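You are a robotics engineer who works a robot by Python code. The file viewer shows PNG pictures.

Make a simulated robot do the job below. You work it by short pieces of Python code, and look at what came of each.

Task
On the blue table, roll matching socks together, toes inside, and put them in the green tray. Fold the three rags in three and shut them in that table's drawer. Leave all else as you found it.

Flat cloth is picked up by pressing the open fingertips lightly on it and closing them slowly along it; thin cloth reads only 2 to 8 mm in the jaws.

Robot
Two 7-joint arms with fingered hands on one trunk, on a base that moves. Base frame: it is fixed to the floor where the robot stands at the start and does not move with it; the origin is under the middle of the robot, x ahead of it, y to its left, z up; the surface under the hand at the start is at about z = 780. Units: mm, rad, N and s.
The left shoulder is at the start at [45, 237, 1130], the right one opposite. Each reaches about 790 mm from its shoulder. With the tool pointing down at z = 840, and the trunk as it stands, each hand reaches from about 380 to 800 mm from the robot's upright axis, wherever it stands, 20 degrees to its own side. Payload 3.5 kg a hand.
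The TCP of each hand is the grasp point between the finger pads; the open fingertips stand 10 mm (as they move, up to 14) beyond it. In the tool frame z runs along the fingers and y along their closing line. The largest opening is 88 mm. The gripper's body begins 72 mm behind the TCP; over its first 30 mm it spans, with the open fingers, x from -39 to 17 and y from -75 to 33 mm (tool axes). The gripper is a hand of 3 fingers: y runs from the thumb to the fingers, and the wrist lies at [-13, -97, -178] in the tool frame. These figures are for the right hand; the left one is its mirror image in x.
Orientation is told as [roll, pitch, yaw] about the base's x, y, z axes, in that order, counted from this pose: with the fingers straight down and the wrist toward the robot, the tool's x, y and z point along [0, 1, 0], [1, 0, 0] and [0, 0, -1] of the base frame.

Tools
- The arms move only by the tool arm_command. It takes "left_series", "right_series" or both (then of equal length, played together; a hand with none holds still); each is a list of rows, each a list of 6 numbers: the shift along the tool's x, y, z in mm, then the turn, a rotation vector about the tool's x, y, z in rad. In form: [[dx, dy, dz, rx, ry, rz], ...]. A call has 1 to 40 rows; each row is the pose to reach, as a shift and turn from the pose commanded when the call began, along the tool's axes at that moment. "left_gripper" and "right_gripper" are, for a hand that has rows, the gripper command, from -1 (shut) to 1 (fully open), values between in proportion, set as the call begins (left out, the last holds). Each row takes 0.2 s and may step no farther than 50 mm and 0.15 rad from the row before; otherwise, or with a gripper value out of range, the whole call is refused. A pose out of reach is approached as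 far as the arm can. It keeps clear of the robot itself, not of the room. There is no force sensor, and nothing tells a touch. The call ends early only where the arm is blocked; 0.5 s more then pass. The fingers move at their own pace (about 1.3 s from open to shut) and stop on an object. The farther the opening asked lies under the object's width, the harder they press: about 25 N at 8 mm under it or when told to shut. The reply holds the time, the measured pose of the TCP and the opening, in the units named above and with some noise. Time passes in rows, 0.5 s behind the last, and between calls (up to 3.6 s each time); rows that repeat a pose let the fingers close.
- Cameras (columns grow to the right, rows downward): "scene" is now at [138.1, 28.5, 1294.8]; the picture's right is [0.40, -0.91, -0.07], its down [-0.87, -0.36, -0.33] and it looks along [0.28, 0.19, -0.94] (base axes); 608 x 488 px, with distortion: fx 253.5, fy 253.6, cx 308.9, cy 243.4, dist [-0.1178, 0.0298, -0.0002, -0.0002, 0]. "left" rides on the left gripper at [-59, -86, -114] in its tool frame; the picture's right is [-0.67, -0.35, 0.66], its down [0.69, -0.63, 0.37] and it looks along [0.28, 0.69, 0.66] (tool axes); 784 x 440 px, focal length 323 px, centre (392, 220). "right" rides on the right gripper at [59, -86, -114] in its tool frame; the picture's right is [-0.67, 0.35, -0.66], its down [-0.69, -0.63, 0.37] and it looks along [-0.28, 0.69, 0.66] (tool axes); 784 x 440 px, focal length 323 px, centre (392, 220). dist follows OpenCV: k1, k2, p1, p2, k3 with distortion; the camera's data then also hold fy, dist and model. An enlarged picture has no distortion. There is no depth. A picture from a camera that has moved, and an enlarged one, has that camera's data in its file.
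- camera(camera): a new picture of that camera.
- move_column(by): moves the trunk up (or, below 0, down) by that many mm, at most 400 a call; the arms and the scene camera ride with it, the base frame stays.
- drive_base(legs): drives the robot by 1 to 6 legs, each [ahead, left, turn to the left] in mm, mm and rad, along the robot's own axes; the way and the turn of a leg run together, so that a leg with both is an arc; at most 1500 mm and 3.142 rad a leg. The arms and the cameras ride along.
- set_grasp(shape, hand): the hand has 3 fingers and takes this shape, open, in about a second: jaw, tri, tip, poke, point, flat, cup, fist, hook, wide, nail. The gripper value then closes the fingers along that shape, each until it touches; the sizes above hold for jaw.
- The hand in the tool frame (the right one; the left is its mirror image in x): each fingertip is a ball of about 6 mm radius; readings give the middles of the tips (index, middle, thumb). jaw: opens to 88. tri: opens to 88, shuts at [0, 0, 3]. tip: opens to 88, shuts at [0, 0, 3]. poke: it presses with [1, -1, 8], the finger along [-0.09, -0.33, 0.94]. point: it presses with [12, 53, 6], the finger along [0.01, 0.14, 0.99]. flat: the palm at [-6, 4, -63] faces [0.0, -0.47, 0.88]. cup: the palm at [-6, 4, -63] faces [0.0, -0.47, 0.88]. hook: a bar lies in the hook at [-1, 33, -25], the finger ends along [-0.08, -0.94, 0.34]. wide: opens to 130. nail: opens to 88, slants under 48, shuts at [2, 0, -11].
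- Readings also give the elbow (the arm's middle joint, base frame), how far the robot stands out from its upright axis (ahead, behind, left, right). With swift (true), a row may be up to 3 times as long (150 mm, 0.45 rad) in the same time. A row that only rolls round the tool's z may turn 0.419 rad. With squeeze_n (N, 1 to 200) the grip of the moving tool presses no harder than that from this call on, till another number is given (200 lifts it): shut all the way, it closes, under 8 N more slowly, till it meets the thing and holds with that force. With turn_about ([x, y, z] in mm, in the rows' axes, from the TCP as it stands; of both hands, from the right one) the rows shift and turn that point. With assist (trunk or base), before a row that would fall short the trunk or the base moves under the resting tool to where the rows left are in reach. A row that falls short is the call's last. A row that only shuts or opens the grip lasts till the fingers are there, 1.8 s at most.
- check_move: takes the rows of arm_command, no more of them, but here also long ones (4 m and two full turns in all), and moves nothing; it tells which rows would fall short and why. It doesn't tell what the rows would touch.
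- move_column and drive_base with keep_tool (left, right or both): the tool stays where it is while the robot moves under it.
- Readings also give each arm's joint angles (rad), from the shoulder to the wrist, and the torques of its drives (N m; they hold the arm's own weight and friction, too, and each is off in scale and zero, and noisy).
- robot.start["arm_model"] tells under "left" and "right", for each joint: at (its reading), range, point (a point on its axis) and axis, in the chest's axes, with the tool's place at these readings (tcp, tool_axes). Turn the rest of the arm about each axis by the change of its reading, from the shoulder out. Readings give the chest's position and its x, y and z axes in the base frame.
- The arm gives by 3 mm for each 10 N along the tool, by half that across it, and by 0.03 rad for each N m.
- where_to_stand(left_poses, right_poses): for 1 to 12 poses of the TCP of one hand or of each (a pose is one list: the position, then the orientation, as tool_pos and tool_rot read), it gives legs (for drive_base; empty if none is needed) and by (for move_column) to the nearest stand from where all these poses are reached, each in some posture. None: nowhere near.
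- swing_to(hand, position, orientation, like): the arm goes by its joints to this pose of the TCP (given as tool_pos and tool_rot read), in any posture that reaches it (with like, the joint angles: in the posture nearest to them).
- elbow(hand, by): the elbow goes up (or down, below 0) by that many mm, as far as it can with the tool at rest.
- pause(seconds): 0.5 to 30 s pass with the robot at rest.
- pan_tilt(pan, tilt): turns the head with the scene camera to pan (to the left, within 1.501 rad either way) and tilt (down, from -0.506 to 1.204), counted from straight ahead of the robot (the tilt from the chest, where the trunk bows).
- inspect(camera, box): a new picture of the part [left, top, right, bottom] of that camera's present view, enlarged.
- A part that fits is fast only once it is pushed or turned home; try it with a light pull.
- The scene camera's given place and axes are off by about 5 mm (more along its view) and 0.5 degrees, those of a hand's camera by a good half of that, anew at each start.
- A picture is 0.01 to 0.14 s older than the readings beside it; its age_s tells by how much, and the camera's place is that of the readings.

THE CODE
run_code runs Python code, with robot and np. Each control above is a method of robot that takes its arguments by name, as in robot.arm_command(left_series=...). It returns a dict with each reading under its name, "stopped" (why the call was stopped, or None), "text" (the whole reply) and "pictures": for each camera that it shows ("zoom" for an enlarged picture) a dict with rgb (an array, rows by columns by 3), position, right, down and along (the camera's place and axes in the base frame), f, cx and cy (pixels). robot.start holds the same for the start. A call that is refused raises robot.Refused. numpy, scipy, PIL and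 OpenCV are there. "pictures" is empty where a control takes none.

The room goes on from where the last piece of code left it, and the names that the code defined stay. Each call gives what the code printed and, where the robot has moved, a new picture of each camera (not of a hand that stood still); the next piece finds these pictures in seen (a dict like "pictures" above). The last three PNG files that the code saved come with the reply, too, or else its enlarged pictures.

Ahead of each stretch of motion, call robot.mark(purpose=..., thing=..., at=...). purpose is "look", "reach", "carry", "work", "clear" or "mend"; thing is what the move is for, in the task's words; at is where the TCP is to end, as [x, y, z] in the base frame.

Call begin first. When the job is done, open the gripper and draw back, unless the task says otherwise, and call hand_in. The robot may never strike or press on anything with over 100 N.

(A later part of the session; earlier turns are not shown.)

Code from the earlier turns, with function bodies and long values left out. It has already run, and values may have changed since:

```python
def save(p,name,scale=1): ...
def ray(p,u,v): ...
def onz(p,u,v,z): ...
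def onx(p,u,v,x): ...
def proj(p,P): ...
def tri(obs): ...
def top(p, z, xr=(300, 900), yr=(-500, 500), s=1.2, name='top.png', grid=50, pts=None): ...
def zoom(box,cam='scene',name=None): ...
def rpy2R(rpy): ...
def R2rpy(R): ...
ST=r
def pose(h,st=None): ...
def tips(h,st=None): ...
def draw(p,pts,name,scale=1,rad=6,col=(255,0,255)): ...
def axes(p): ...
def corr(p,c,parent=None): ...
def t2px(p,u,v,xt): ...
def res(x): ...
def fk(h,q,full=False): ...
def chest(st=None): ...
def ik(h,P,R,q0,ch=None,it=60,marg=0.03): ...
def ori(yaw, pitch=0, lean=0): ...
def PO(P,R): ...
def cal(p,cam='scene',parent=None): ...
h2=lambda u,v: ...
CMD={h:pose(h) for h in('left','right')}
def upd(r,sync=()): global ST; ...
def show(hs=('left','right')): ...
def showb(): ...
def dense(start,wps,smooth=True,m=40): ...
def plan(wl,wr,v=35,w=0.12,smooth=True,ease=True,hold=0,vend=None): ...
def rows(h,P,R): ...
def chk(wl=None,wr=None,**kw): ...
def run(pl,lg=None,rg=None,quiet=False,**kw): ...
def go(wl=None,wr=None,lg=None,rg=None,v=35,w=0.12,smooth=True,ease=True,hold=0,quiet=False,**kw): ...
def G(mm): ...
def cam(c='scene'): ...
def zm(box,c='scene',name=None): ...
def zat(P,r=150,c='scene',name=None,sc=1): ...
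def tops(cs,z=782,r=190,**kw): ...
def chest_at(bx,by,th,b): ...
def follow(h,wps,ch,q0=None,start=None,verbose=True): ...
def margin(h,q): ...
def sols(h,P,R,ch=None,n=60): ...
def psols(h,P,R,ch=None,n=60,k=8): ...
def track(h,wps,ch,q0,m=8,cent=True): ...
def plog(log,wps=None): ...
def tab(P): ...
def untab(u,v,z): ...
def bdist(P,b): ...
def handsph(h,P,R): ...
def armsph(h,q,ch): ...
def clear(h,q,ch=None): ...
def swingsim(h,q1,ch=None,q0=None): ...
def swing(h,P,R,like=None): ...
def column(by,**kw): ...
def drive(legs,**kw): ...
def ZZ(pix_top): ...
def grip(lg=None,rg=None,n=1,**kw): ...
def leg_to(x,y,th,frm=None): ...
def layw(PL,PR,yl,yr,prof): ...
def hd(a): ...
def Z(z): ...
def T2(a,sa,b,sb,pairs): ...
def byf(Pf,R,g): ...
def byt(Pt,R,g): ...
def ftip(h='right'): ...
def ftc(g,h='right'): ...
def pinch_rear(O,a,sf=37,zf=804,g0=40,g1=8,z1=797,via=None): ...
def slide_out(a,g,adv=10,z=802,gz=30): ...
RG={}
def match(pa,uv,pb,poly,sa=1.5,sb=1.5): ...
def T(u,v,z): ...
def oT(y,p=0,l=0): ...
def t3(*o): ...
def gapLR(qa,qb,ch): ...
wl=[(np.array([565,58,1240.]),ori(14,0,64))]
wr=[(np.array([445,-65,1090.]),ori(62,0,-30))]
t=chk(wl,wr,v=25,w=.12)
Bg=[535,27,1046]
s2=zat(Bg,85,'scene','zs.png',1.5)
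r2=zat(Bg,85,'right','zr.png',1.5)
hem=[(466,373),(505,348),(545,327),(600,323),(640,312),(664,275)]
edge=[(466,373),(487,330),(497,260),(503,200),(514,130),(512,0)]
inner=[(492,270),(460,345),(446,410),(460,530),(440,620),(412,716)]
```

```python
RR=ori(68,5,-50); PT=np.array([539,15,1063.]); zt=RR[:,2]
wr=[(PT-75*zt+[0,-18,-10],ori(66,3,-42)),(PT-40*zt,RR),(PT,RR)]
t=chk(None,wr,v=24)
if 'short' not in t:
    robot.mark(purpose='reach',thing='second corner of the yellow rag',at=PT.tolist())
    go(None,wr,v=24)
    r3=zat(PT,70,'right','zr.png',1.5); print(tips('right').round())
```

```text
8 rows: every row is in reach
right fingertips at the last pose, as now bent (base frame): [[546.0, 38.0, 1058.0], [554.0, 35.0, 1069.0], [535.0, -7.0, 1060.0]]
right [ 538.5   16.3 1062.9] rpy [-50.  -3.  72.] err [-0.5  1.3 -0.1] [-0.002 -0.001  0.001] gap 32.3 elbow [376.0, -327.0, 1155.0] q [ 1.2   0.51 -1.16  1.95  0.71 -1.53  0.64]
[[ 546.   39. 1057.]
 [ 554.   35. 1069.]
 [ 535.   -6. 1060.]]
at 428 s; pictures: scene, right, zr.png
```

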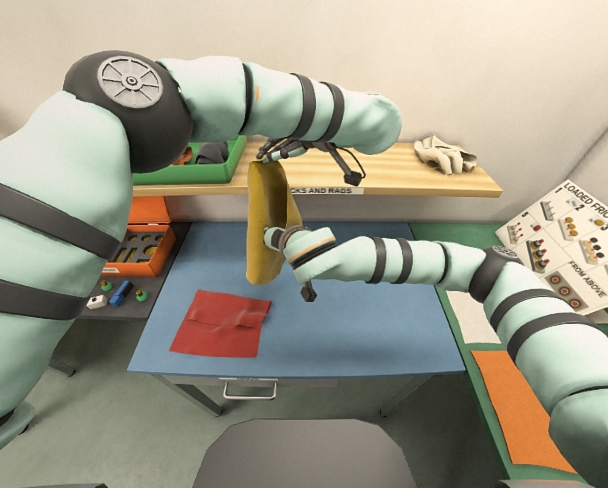

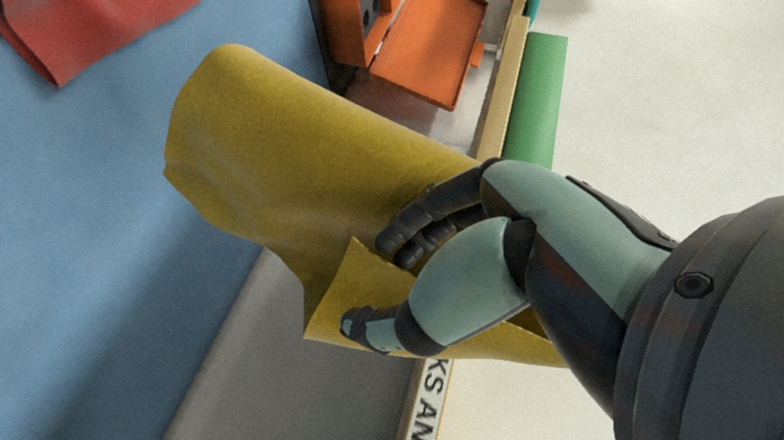

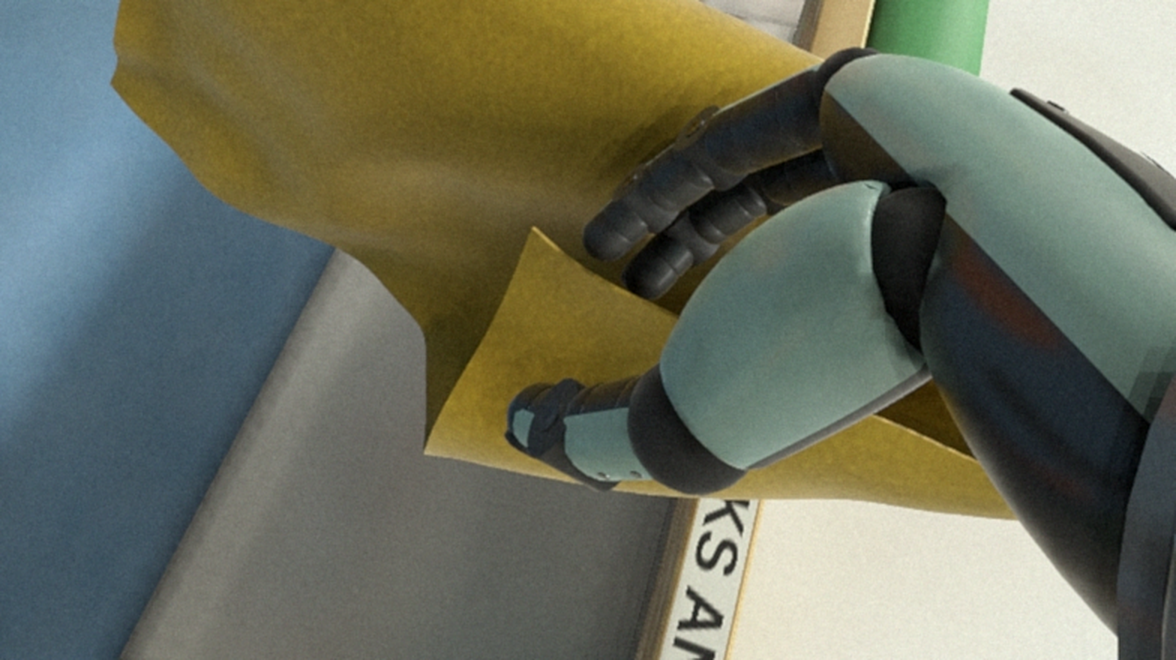

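```python
robot.mark(purpose='work',thing='second corner of the yellow rag',at=PT.tolist())
grip(rg=-1,squeeze_n=20)
wl=[(np.array([552,58,1225.]),ori(4,0,46)),(np.array([538,56,1198.]),ori(-5,0,28)),(np.array([525,53,1168.]),ori(-12,0,14))]
wr=[(np.array([520,-50,1085.]),ori(84,0,-35)),(np.array([520,-108,1122.]),ori(100,-5,-17)),(np.array([533,-130,1168.]),ori(118,-10,0))]
qL=np.array(ST['left_joint angles']); qR=np.array(ST['right_joint angles']); ch0=chest()
ll=track('left',wl,ch0,qL); rr=track('right',wr,ch0,qR)
print([(round(gapLR(a[3],b[3],ch0)),round(a[2],2),round(b[2],2),round(np.linalg.norm(x[0]-y[0]))) for a,b,x,y in zip(ll,rr,wl,wr)])
t=chk(wl,wr,v=25,w=.11)
```

```text
right [ 538.9   15.6 1063.4] rpy [-50.  -3.  72.] err [-0.1  0.6  0.4] [-0.002 -0.001  0.001] gap 0.0 elbow [376.0, -328.0, 1156.0] q [ 1.2   0.51 -1.16  1.95  0.71 -1.53  0.64]
dt 1.7
[(2, 0.72, 0.46, 180), (55, 0.77, 0.71, 182), (87, 0.61, 0.18, 183)]
12 rows: every row is in reach
left fingertips at the last pose, as now bent (base frame): [[529.0, 47.0, 1163.0], [522.0, 63.0, 1168.0], [524.0, 52.0, 1166.0]]
right fingertips at the last pose, as now bent (base frame): [[529.0, -131.0, 1165.0], [541.0, -124.0, 1164.0], [538.0, -139.0, 1166.0]]
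at 430 s; pictures: scene, right
```

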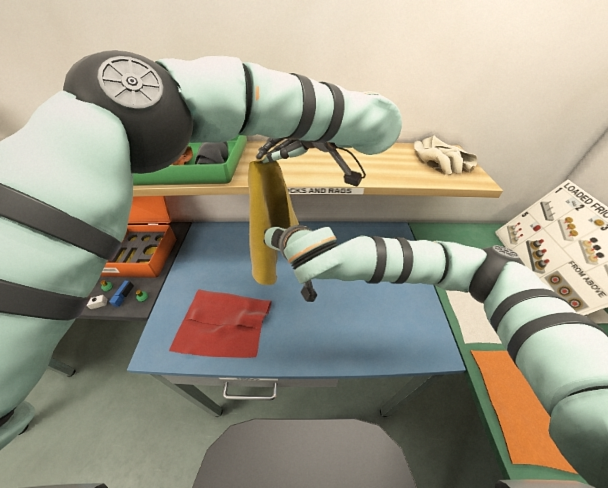

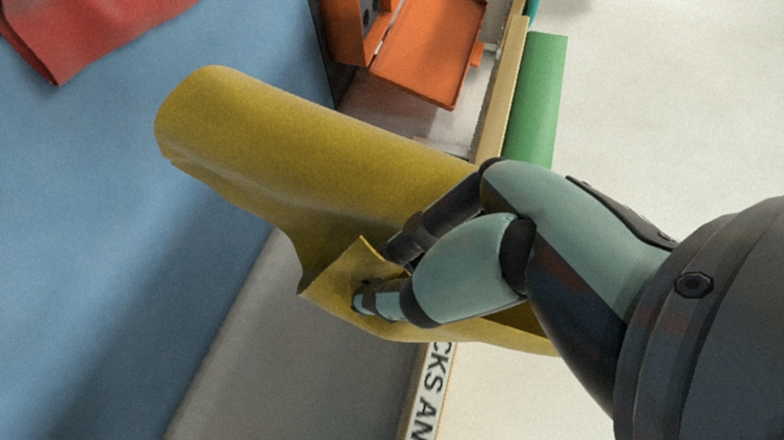

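```python
def gaps(wl,wr,n=4):
    pl=plan(wl,wr,v=30,w=.15); qa=np.array(ST['left_joint angles']); qb=np.array(ST['right_joint angles']); ch=chest()
    A_=track('left',list(zip(*pl['left'])),ch,qa,m=2); B_=track('right',list(zip(*pl['right'])),ch,qb,m=2)
    return [round(gapLR(a[3],b[3],ch)) for a,b in zip(A_,B_)],[round(np.linalg.norm(x-y)) for x,y in zip(pl['left'][0],pl['right'][0])]
wl=[(np.array([555,58,1232.]),ori(-4,0,34)),(np.array([540,56,1205.]),ori(-10,0,16)),(np.array([525,53,1168.]),ori(-12,0,12))]
wr=[(np.array([528,-12,1068.]),ori(74,3,-48)),(np.array([518,-92,1105.]),ori(92,-2,-28)),(np.array([533,-130,1168.]),ori(116,-10,0))]
g=gaps(wl,wr); print(g)
t=chk(wl,wr,v=25,w=.11)
if 'short' not in t and min(g[0])>30:
    robot.mark(purpose='work',thing='yellow rag (spread it)',at=wr[-1][0].tolist())
    go(wl,wr,v=25,w=.11)
    s1=zat([530,-40,1030],220,'scene','zs.png',1.5)
```

```text
([58, 52, 48, 46, 44, 46, 63, 82, 87, 90, 94, 91, 90], [184, 184, 184, 182, 181, 182, 183, 180, 181, 182, 183, 183, 183])
17 rows: every row is in reach
left fingertips at the last pose, as now bent (base frame): [[529.0, 47.0, 1163.0], [522.0, 63.0, 1168.0], [524.0, 52.0, 1166.0]]
right fingertips at the last pose, as now bent (base frame): [[528.0, -132.0, 1165.0], [543.0, -125.0, 1166.0], [536.0, -135.0, 1166.0]]
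left [ 525.6   53.7 1168.3] rpy [ 12.   0. -12.] err [0.6 0.7 0.3] [-0.001  0.     0.001] gap 0.0 elbow [331.0, 322.0, 1355.0] q [ 1.79  0.89 -1.36  1.92  1.71 -1.71  1.66]
right [ 533.7 -129.2 1168.2] rpy [ -0.  10. 116.] err [0.7 0.8 0.2] [ 0.001 -0.004 -0.001] gap 0.0 elbow [373.0, -386.0, 1310.0] q [ 1.61  0.85 -1.16  1.36  2.69 -1.85 -0.51]
at 438 s; pictures: scene, right, left, zs.png
```

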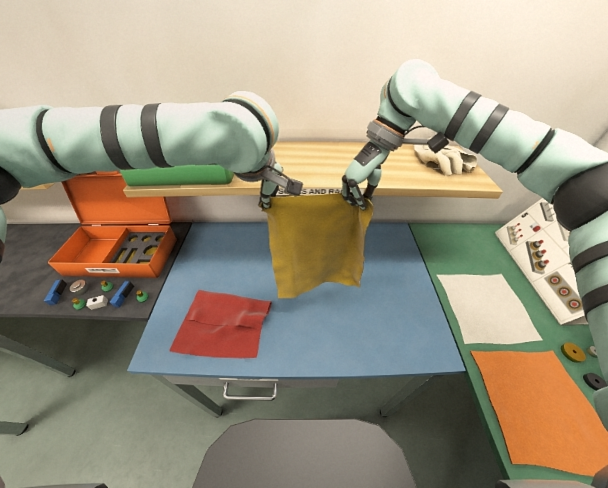

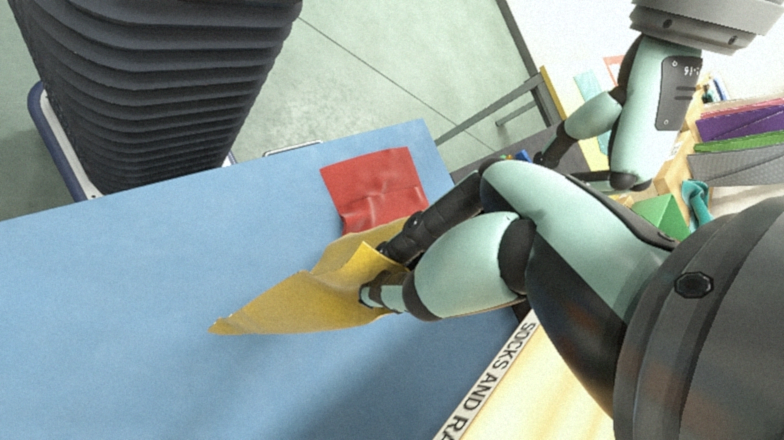

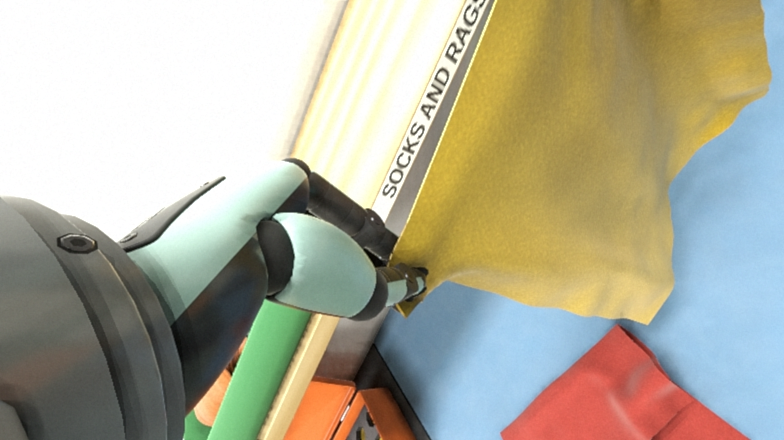

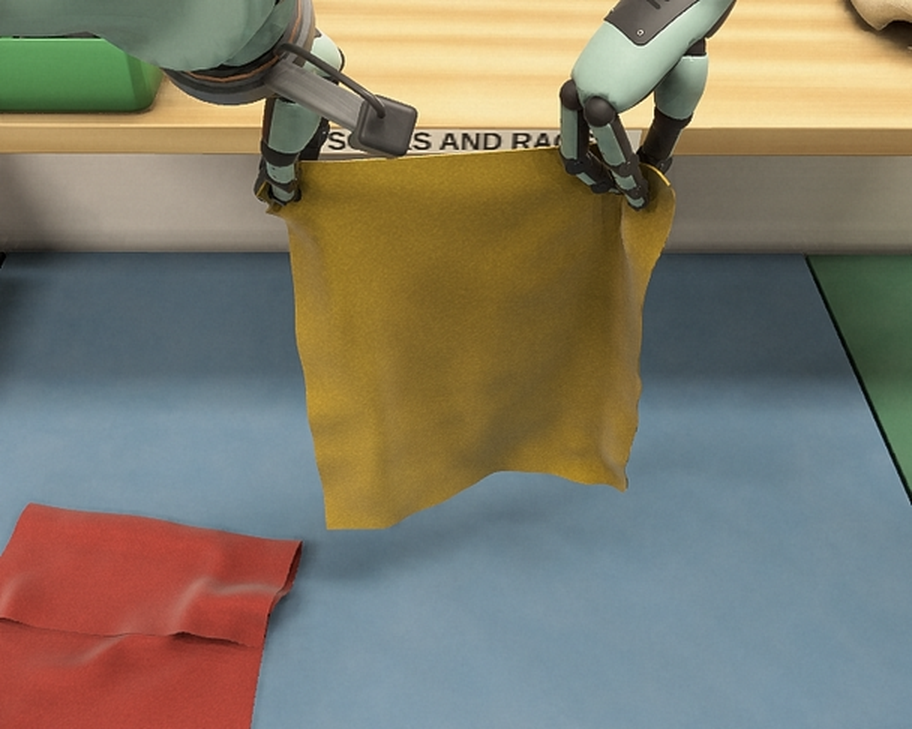

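```python
l1=cam('left'); r1=cam('right'); s1b=zat([530,-40,1030],220,'scene','zs.png',1.5); save(l1,'zl.png',1)
l0=cal(seen['left'],'left'); r0=cal(seen['right'],'right')
print('D',tri([(s1,327/1.5,529/1.5),(l0,648,324)]),'A',tri([(s1,626/1.5,491/1.5),(l0,768,92),(r0,210,331)]))
```

```text
D (array([507.9,  52.5, 869.6]), [0.9, 0.9]) A (array([ 542.8, -167.9,  884.3]), [2.7, 0.4, 2.3])
at 442 s; pictures: zs.png, zl.png
```

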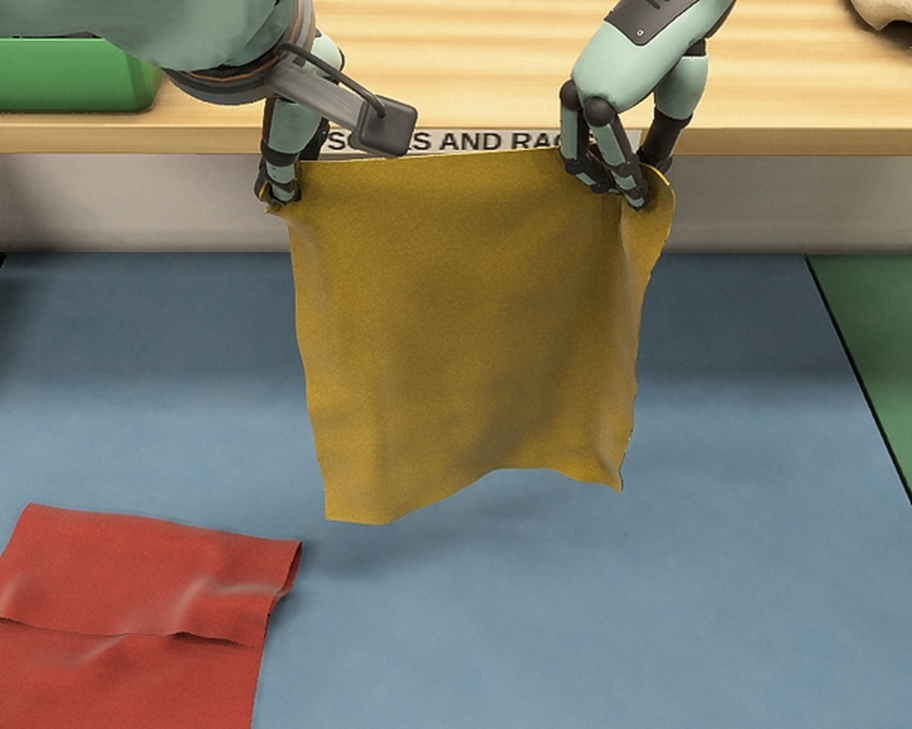

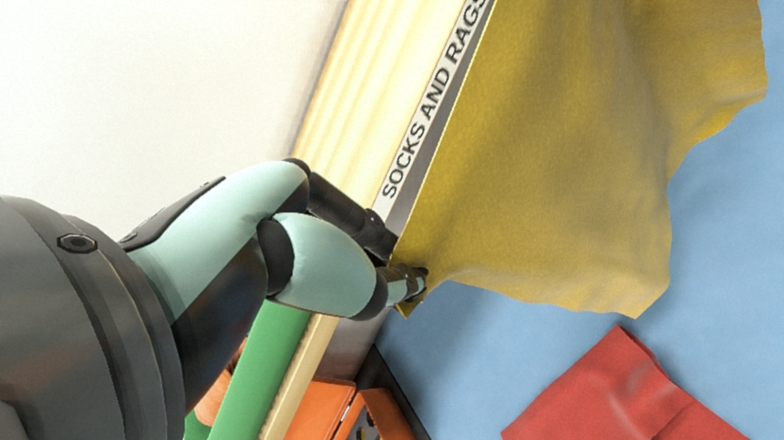

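```python
robot.mark(purpose='carry',thing='yellow rag',at=[475,45,1096])
drive([leg_to(-12,-50,0.047)]); column(-72)
vL=48; vR=vL-182
prof=[(85,314),(44,308),(48,290),(72,268),(120,222),(180,166),(238,112)]
wl=[(T(u,vL,780+h),oT(-10,0,12)) for u,h in prof]
wr=[(T(u,vR,780+h-(4 if i==0 else 10)),oT(114,-10)) for i,(u,h) in enumerate(prof)]
t=chk(wl,wr,v=22,w=.1)
if 'short' not in t:
    robot.mark(purpose='work',thing='yellow rag (lay it flat)',at=wl[-1][0].tolist())
    go(wl,wr,v=22,w=.1)
    s1=zat(T(150,vL-90,800),200,'scene','zs.png',1.5)
    top([cam(),s1],782,xr=(300,680),yr=(-240,160),s=2.2,grid=20,name='top.png')
```

```text
base [-14.6, -54.9, 0.043] chest [-28.6, -53.3, 1244.2] 2.8 travel [-319.0, 135.0] out [580.0, 260.0, 410.0, 430.0] head [0.0, 0.749] t 443.6
left [ 470.    42.7 1170.8] rpy [ 12.  -0. -12.] err [0. 0. 0.] [0. 0. 0.] gap 0.0 elbow [281.0, 313.0, 1355.0] q [ 1.79  0.89 -1.36  1.92  1.71 -1.71  1.66]
right [ 477.4 -140.6 1170.1] rpy [ -0.  10. 116.] err [0. 0. 0.] [0. 0. 0.] gap 0.0 elbow [320.0, -395.0, 1310.0] q [ 1.61  0.85 -1.16  1.36  2.69 -1.85 -0.51]
base [-14.2, -54.8, 0.043] chest [-3.7, -51.6, 1171.3] 6.7 travel [-247.0, 207.0] out [580.0, 260.0, 420.0, 440.0] head [0.0, 0.749] t 445.1
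left [ 474.    43.3 1097.5] rpy [ 12.   0. -12.] err [0. 0. 0.] [0. 0. 0.] gap 0.0 elbow [292.0, 315.0, 1303.0] q [ 1.94  0.94 -1.44  2.    1.75 -1.67  1.72]
right [ 481.8 -139.5 1097.5] rpy [ -0.  10. 116.] err [0. 0. 0.] [0. 0. 0.] gap 0.0 elbow [340.0, -405.0, 1213.0] q [ 1.58  0.88 -0.99  1.48  2.64 -1.94 -0.35]
19 rows: every row is in reach
left fingertips at the last pose, as now bent (base frame): [[573.0, 47.0, 886.0], [567.0, 62.0, 891.0], [568.0, 52.0, 890.0]]
right fingertips at the last pose, as now bent (base frame): [[573.0, -132.0, 879.0], [587.0, -123.0, 879.0], [582.0, -133.0, 879.0]]
left [570.1  53.  891.5] rpy [12. -0. -8.] err [ 1.6 -0.2 -0.5] [-0.002 -0.002 -0.004] gap 0.0 elbow [332.0, 276.0, 1170.0] q [ 1.56  0.66 -1.6   1.55  1.2  -1.33  1.63]
right [ 577.  -129.2  881.6] rpy [  0.  10. 117.] err [-0.  -0.6 -0.4] [-0.002  0.003 -0.   ] gap 0.0 elbow [355.0, -304.0, 1103.0] q [ 1.35  0.44 -0.97  0.73  2.24 -1.79 -0.97]
at 451 s; pictures: scene, right, left, zs.png, top.png
```

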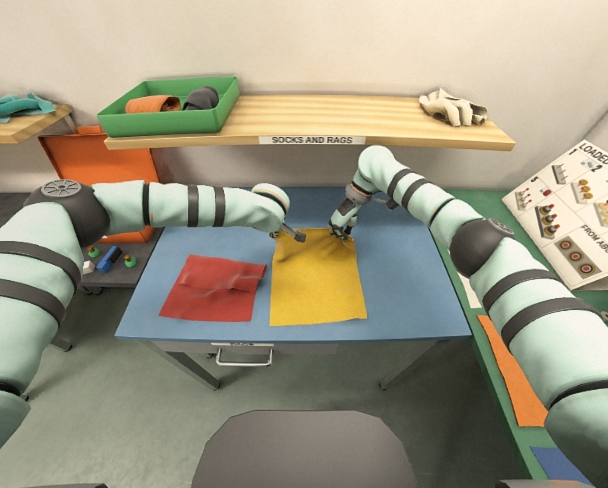

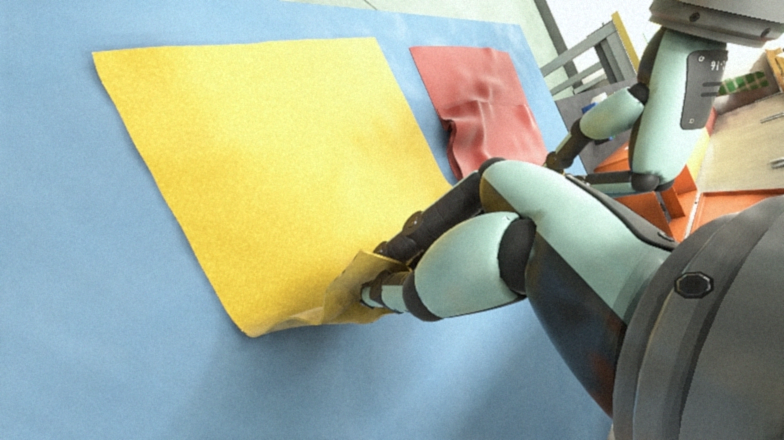

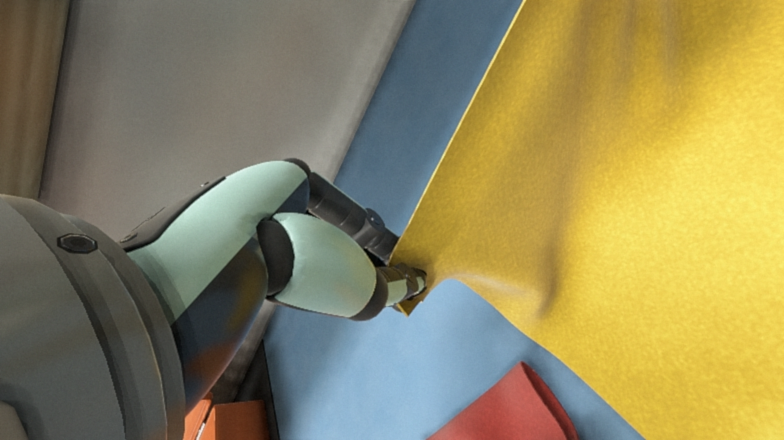

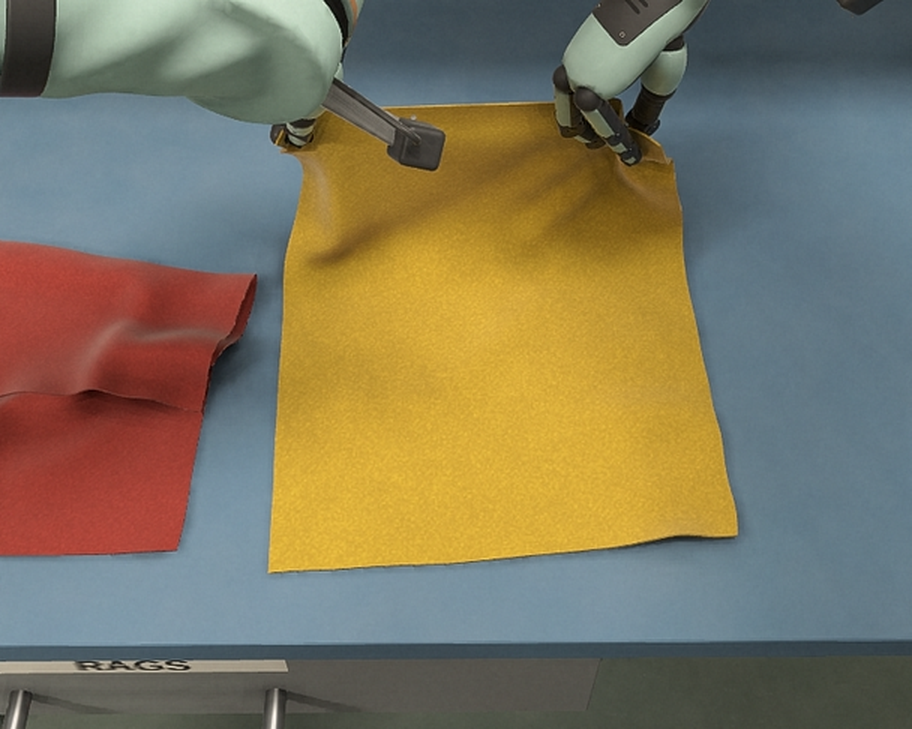

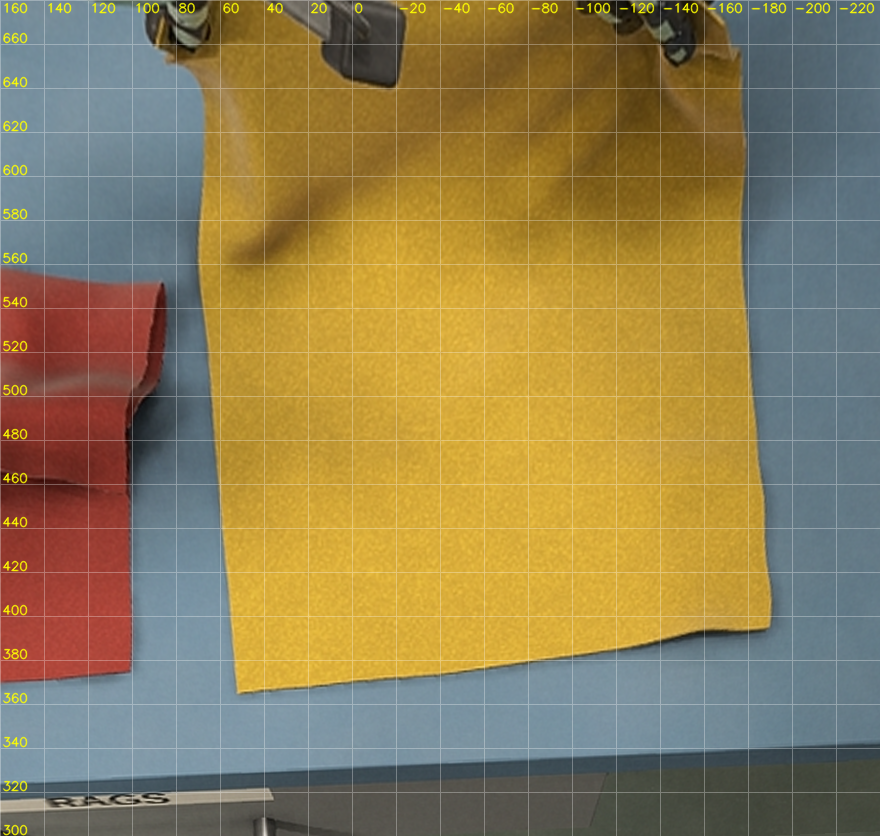

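```python
wl=[(np.array([536,50,880.]),oT(-8,-5,12)),(np.array([506,48,848.]),oT(-6,-12,12)),(np.array([495,47,817.]),oT(-5,-16,12)),(np.array([494,47,801.]),oT(-5,-18,12))]
wr=[(np.array([550,-132,872.]),oT(118,-10)),(np.array([526,-134,843.]),oT(123,-10)),(np.array([517,-135,816.]),oT(127,-10)),(np.array([516,-135,801.]),oT(129,-10))]
t=chk(wl,wr,v=18,w=.1)
if 'short' not in t:
    robot.mark(purpose='work',thing='yellow rag (first fold)',at=wl[-1][0].tolist())
    go(wl,wr,v=18,w=.1)
    s1=zat(T(150,vL-90,800),170,'scene','zs.png',1.5)
    top([cam(),s1],784,xr=(300,680),yr=(-240,160),s=2.2,grid=20,name='top.png')
```

```text
9 rows: every row is in reach
left fingertips at the last pose, as now bent (base frame): [[498.0, 41.0, 794.0], [491.0, 55.0, 801.0], [494.0, 46.0, 799.0]]
right fingertips at the last pose, as now bent (base frame): [[513.0, -139.0, 798.0], [524.0, -127.0, 798.0], [522.0, -138.0, 798.0]]
left [495.3  46.7 799.7] rpy [12. 17.  1.] err [ 1.3 -0.3 -1.3] [-0.005 -0.007 -0.009] gap 0.0 elbow [333.0, 251.0, 1123.0] q [ 1.44  0.54 -1.64  1.46  1.44 -1.44  1.7 ]
right [ 515.3 -135.1  800.2] rpy [ -0.  10. 132.] err [-0.7 -0.1 -0.8] [ 0.004 -0.003  0.002] gap 0.0 elbow [330.0, -335.0, 1048.0] q [ 1.14  0.48 -0.99  0.98  2.13 -1.76 -1.13]
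at 457 s; pictures: scene, right, left, zs.png, top.png
```

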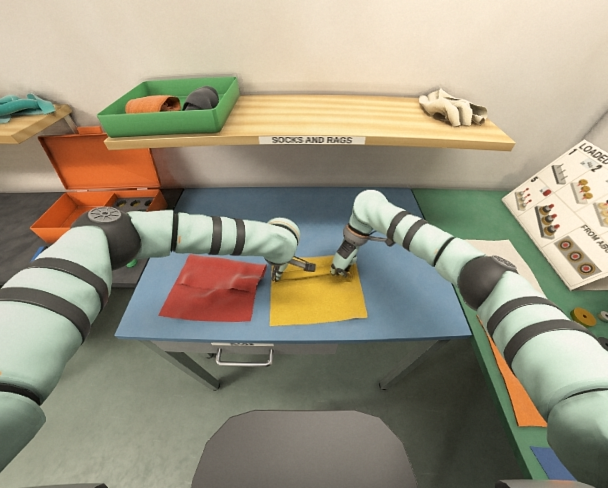

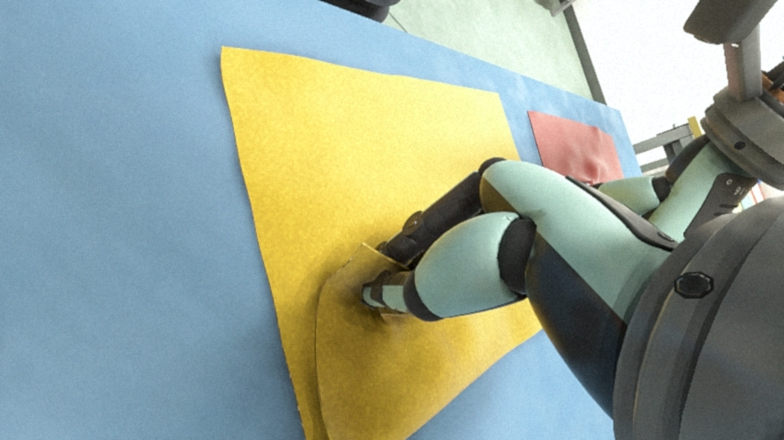

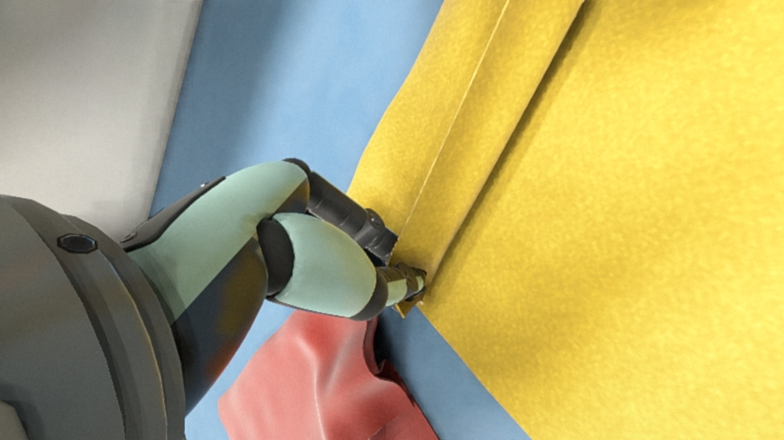

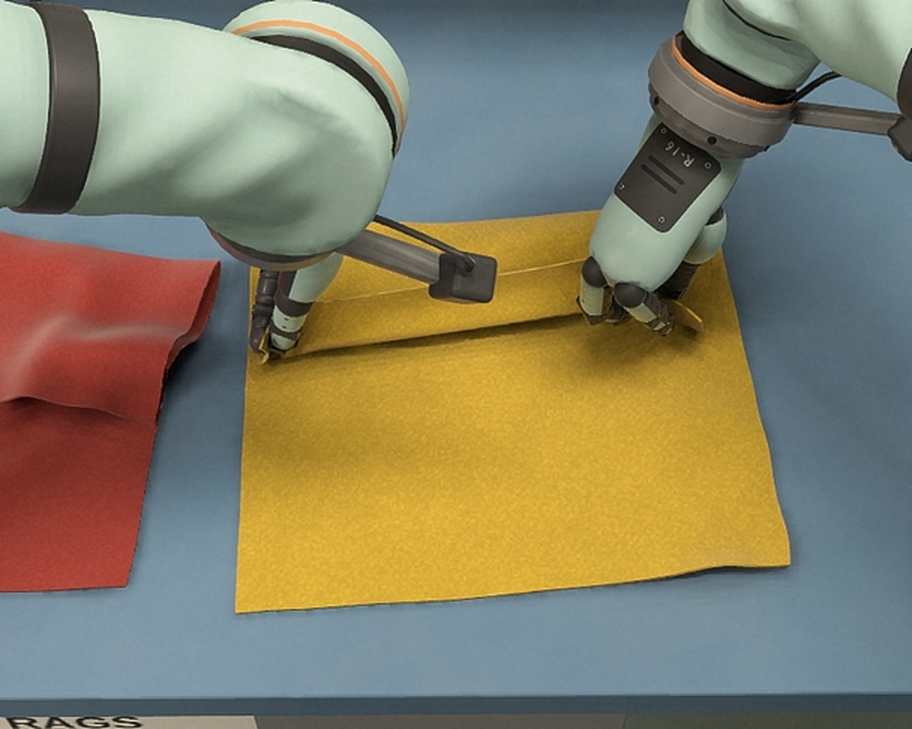

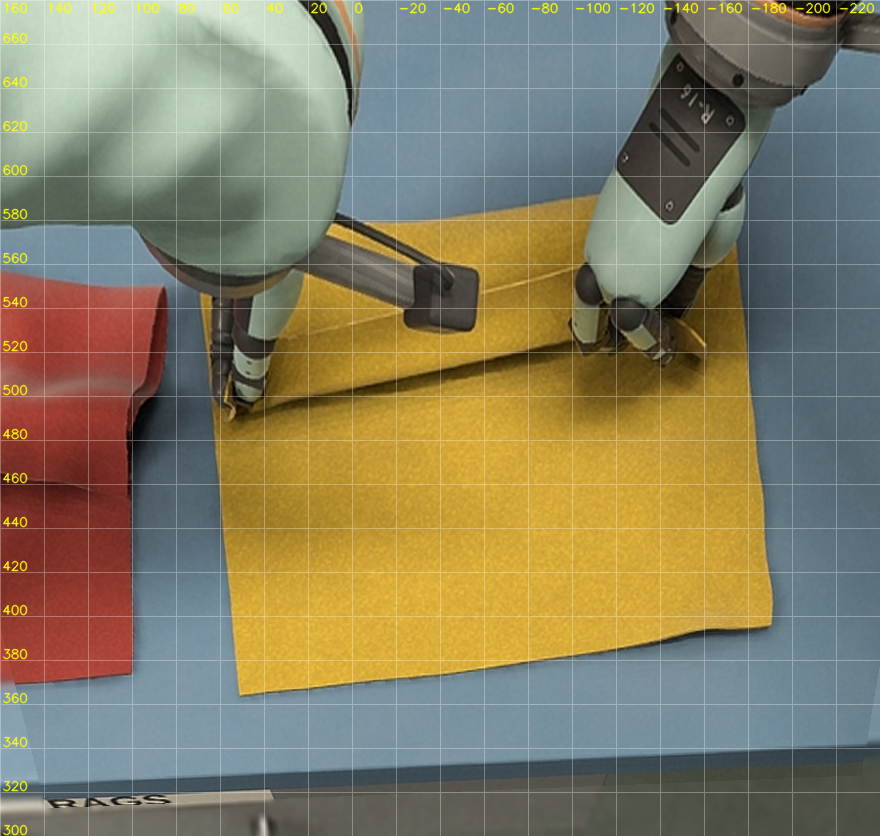

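```python
robot.mark(purpose='clear',thing='yellow rag (first fold)',at=[470,-150,900])
grip(lg=G(54),rg=G(54),quiet=True)
PLc,RLc=CMD['left']; PRc,RRc=CMD['right']
wl=[(PLc+[-14,0,6],RLc),(PLc+[-24,4,34],oT(-6,-14,10)),(np.array([455,90,910.]),oT(-15,-2,0))]
wr=[(PRc+[-14,2,6],RRc),(PRc+[-26,2,34],oT(124,-10)),(np.array([475,-190,915.]),oT(85,0))]
go(wl,wr,v=26,w=.13)
s1=zat(T(150,vL-90,800),170,'scene','zs.png',1.5)
top([cam(),s1],784,xr=(300,680),yr=(-240,160),s=2.2,grid=20,name='top.png')
wa=zat([820,-420,1140],110,'scene','wa.png',1.5)
```

```text
dt 2.7
left [456.   90.1 909. ] rpy [  0.   2. -13.] err [ 1.   0.1 -1. ] [ 0.003 -0.003 -0.005] gap 54.5 elbow [277.0, 378.0, 1187.0] q [ 1.47  1.04 -1.55  2.1   1.13 -1.24  1.74]
right [ 475.2 -189.8  914.1] rpy [-0. -0. 88.] err [ 0.2  0.2 -0.9] [ 0.002 -0.002  0.   ] gap 52.8 elbow [271.0, -485.0, 1088.0] q [ 0.97  1.01 -0.84  1.71  2.08 -1.33 -0.39]
at 462 s; pictures: scene, right, left, zs.png, top.png, wa.png
```

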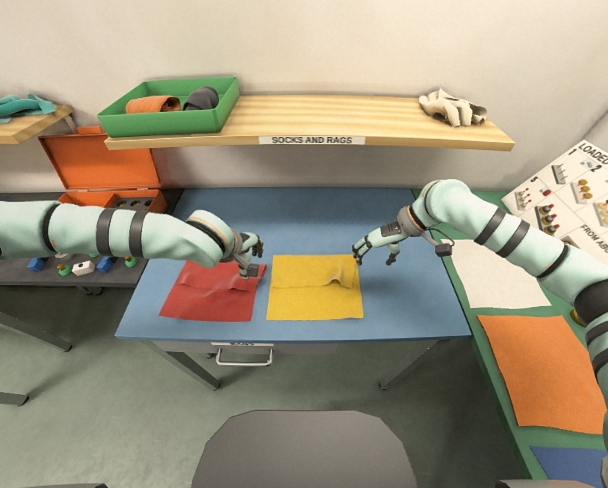

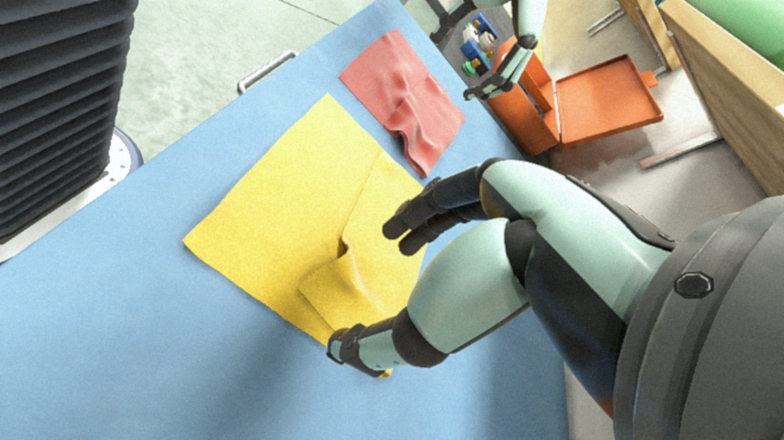

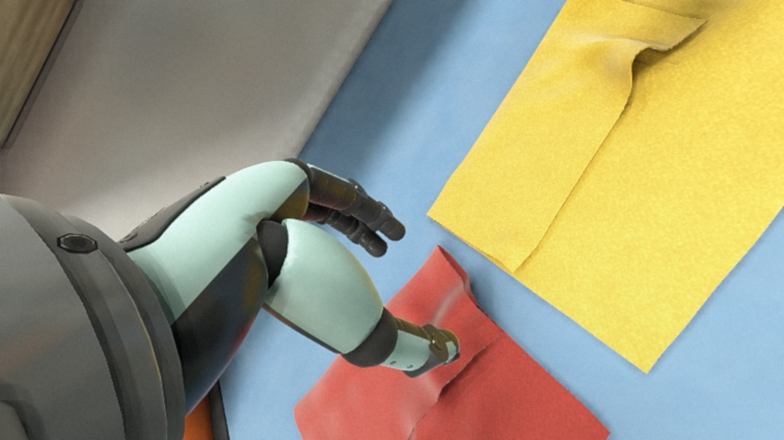

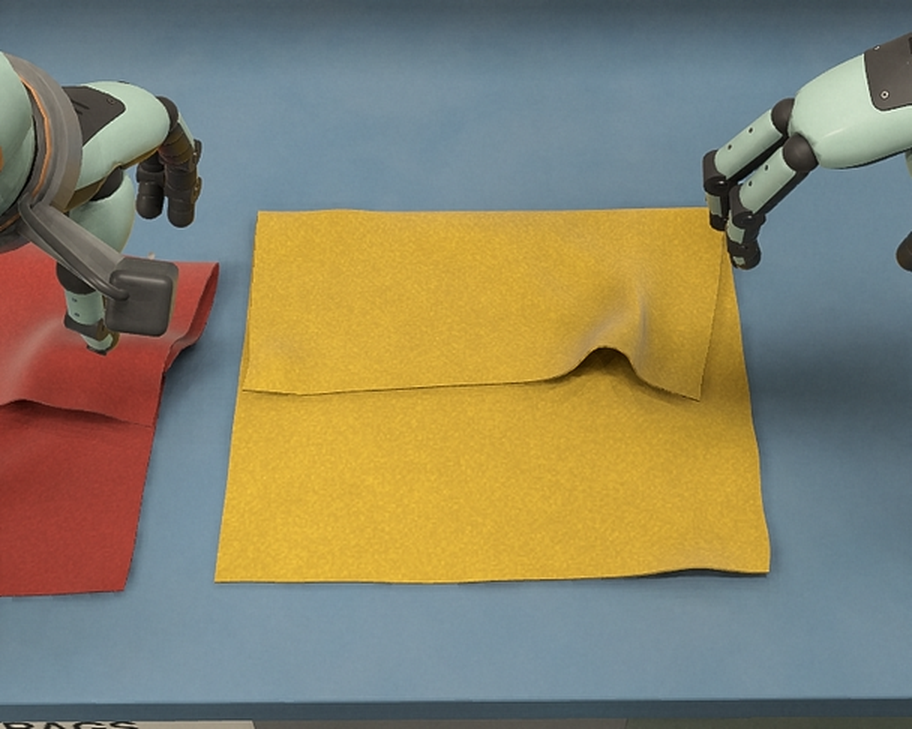

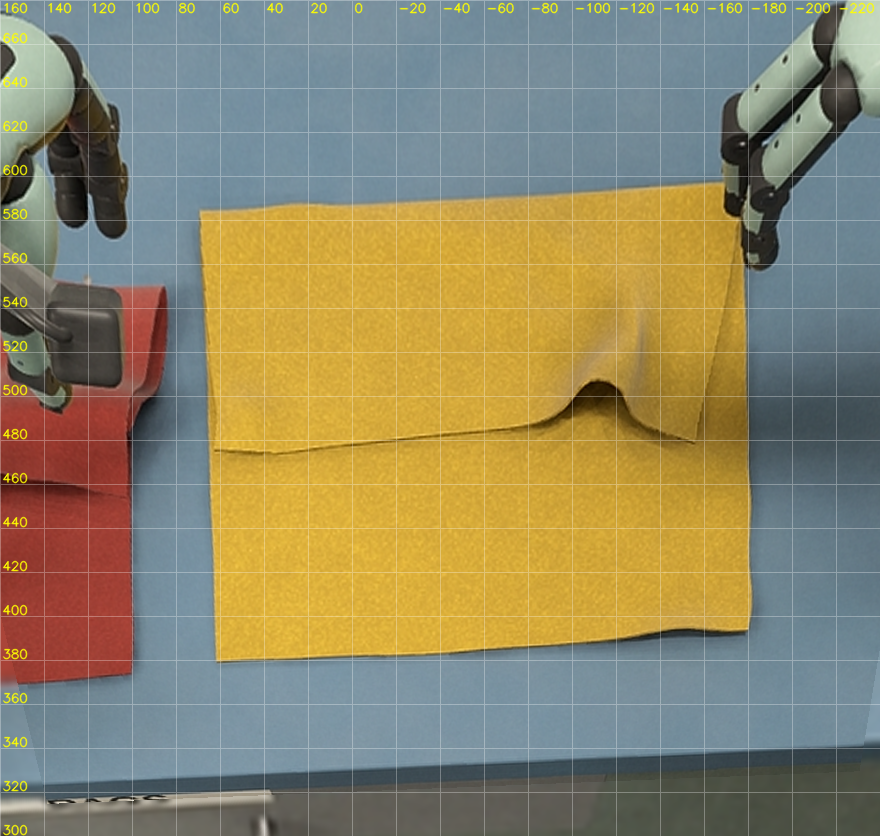

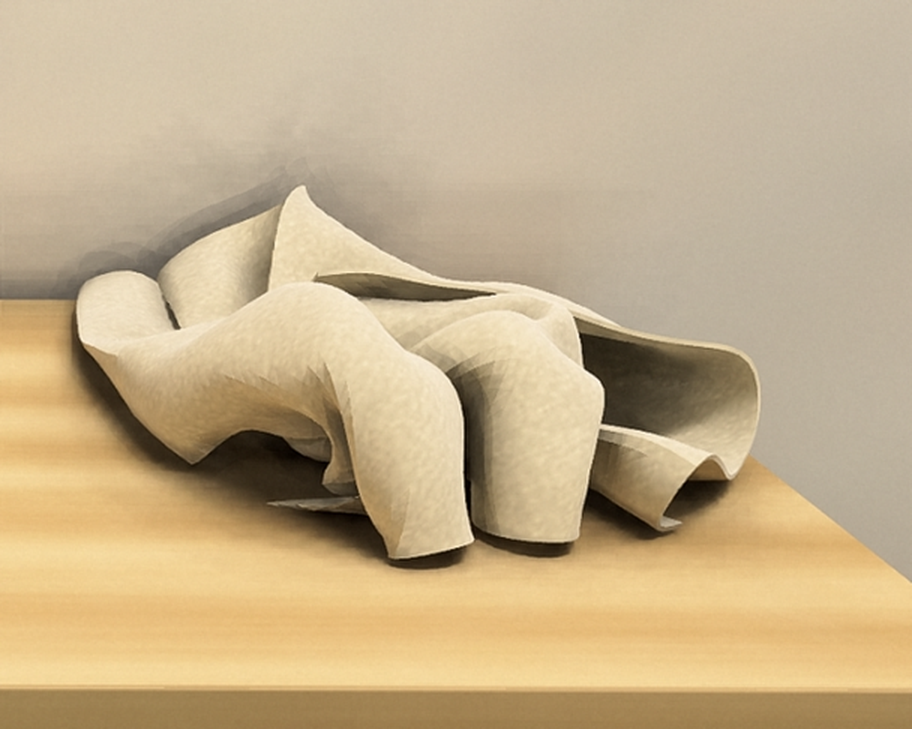

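```python
p=cam(); 
for n,uv in dict(plac_far=(500,201),plac_near=(574,290),green_edge1=(470,336),green_edge2=(520,450),green_edge3=(538,486),white_nl=(470,308),white_fl=(452,240),tab_back_r=(412,188)).items(): print(n,onz(p,*uv,780).round())
print('floor',[onz(p,*uv,0).round() for uv in [(384,388),(478,365),(218,388)]])
wb=RG['wh_s']; save(wb,'wb.png',1.5); save(p,'s.png',2)
r=cam('right'); print([onz(r,*uv,z).round() for uv,z in [((143,160),100),((120,130),100),((0,262),100)]])
```

```text
plac_far [ 895. -789.  780.]
plac_near [ 488. -835.  780.]
green_edge1 [ 350. -449.  780.]
green_edge2 [ 118. -471.  780.]
green_edge3 [  69. -476.  780.]
white_nl [ 427. -476.  780.]
white_fl [ 674. -506.  780.]
tab_back_r [ 948. -435.  780.]
floor [array([ 377., -425.,    0.]), array([ 487., -958.,    0.]), array([342., 401.,   0.])]
[array([130., 198., 100.]), array([ 42., 224., 100.]), array([ 149., -145.,  100.])]
at 462 s; pictures: wb.png, s.png
```

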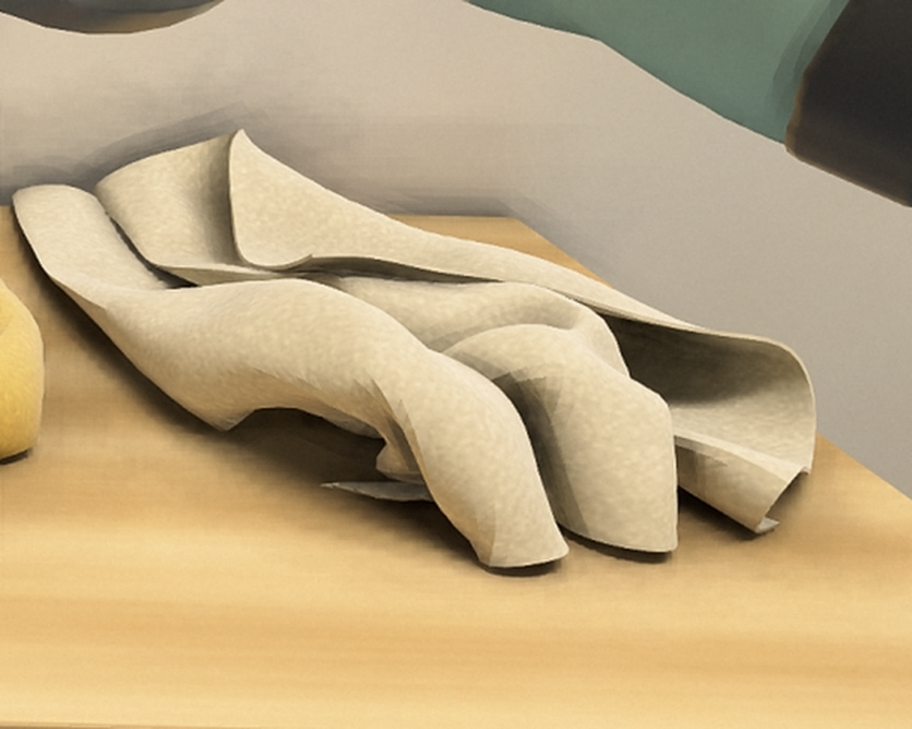

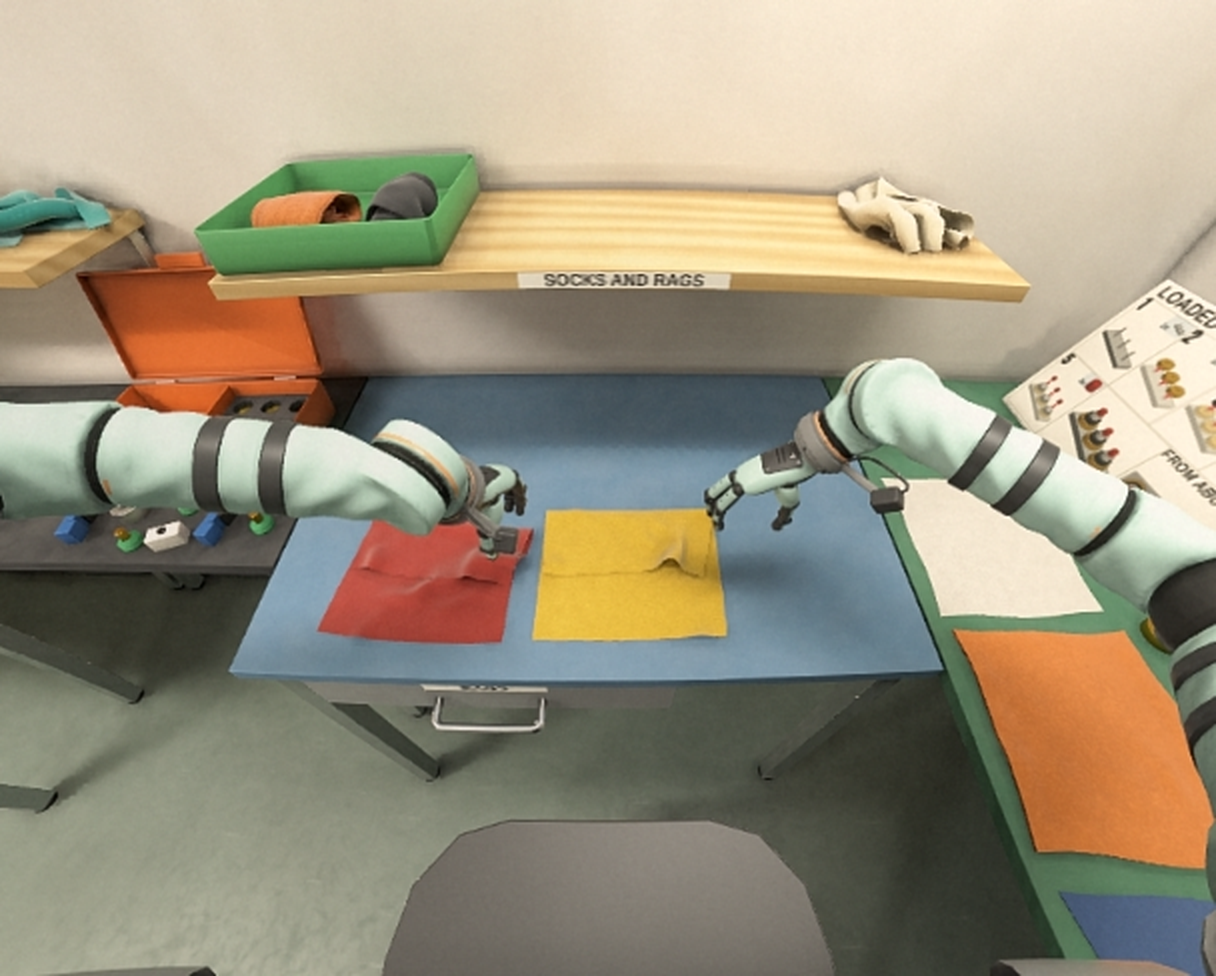

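```python
print('mouthL',t3((wa,393,558),(wb,487,567)),'mouthR',t3((wa,472,541),(wb,568,552)))
print('mouth2R',t3((wa,578,540),(wb,676,549)))
print('crease',t3((wa,328,367),(wb,374,380)))
print('junction',t3((wa,412,352),(wb,441,353)))
print('corner top',t3((wa,316,277),(wb,309,258)))
print('corner low',t3((wa,268,503),(wb,322,485)))
print('corner right',t3((wa,682,523),(wb,777,524)))
print('left pt',t3((wa,193,463),(wb,226,429)))
top([wa],1150,xr=(700,950),yr=(-530,-290),s=3.5,grid=20,name='top.png');
for st in [(62,-65,0.25),(55,-110,0.2),(50,-130,0.15)]:
  ch=chest_at(*st,118); P=np.array([775,-398,1148.])
  for y,p in ((90,10),(60,15),(20,20)):
    l=track('right',[(np.array([600,-350,1260.]),ori(y,p)),(P+Z(70),ori(y,p)),(P,ori(y,p))],ch,[1.7,1.08,-0.88,1.68,2.14,-1.62,0.84],m=10)
    print(st,y,p,[(round(x[0]),round(x[2],2)) for x in l],l[-1][3].round(2))
```

```text
mouthL (array([ 746.7, -387.9, 1121.4]), [0.4, 0.4]) mouthR (array([ 750.5, -408.6, 1124.8]), [0.4, 0.4])
mouth2R (array([ 758.4, -440.8, 1122.4]), [0.6, 0.6])
crease (array([ 778.7, -366.2, 1156.8]), [0.3, 0.3])
junction (array([ 803.3, -398.5, 1152.4]), [0.8, 0.8])
corner top (array([ 845.6, -384.7, 1157.3]), [0.4, 0.4])
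corner low (array([ 784.4, -367.5, 1120.1]), [0.3, 0.3])
corner right (array([ 775.2, -476.8, 1120.8]), [0.4, 0.4])
left pt (array([ 808.5, -353.9, 1121.5]), [0.2, 0.2])
(62, -65, 0.25) 90 10 [(9, 0.03), (78, 0.19), (99, 0.37)] [ 1.17  0.79  0.91  0.46  1.24 -2.49 -0.78]
(62, -65, 0.25) 60 15 [(0, 0.21), (36, 0.43), (29, 0.43)] [ 1.22  0.76  0.99  0.46  1.04 -2.08 -0.68]
(62, -65, 0.25) 20 20 [(0, 0.5), (0, 0.97), (0, 1.03)] [ 0.94  1.36 -0.79  1.19  1.83 -0.78  0.07]
(55, -110, 0.2) 90 10 [(0, 0.03), (105, 0.03), (98, 0.43)] [ 1.23  0.67  0.88  0.46  1.18 -2.4  -0.78]
(55, -110, 0.2) 60 15 [(0, 0.41), (33, 0.43), (28, 0.43)] [ 1.28  0.63  0.97  0.46  0.95 -1.99 -0.68]
(55, -110, 0.2) 20 20 [(0, 0.51), (0, 1.09), (0, 1.13)] [ 1.04  1.2  -0.8   1.17  1.65 -0.83  0.22]
(50, -130, 0.15) 90 10 [(0, 0.08), (107, 0.06), (103, 0.03)] [ 1.4   0.74  0.74  0.06  1.01 -2.03 -1.04]
(50, -130, 0.15) 60 15 [(0, 0.5), (35, 0.06), (36, 0.43)] [ 1.31  0.54  0.95  0.46  0.9  -1.93 -0.69]
(50, -130, 0.15) 20 20 [(0, 0.55), (0, 1.01), (0, 1.05)] [ 1.12  1.06 -0.81  1.09  1.59 -0.86  0.23]
at 462 s; pictures: top.png
```

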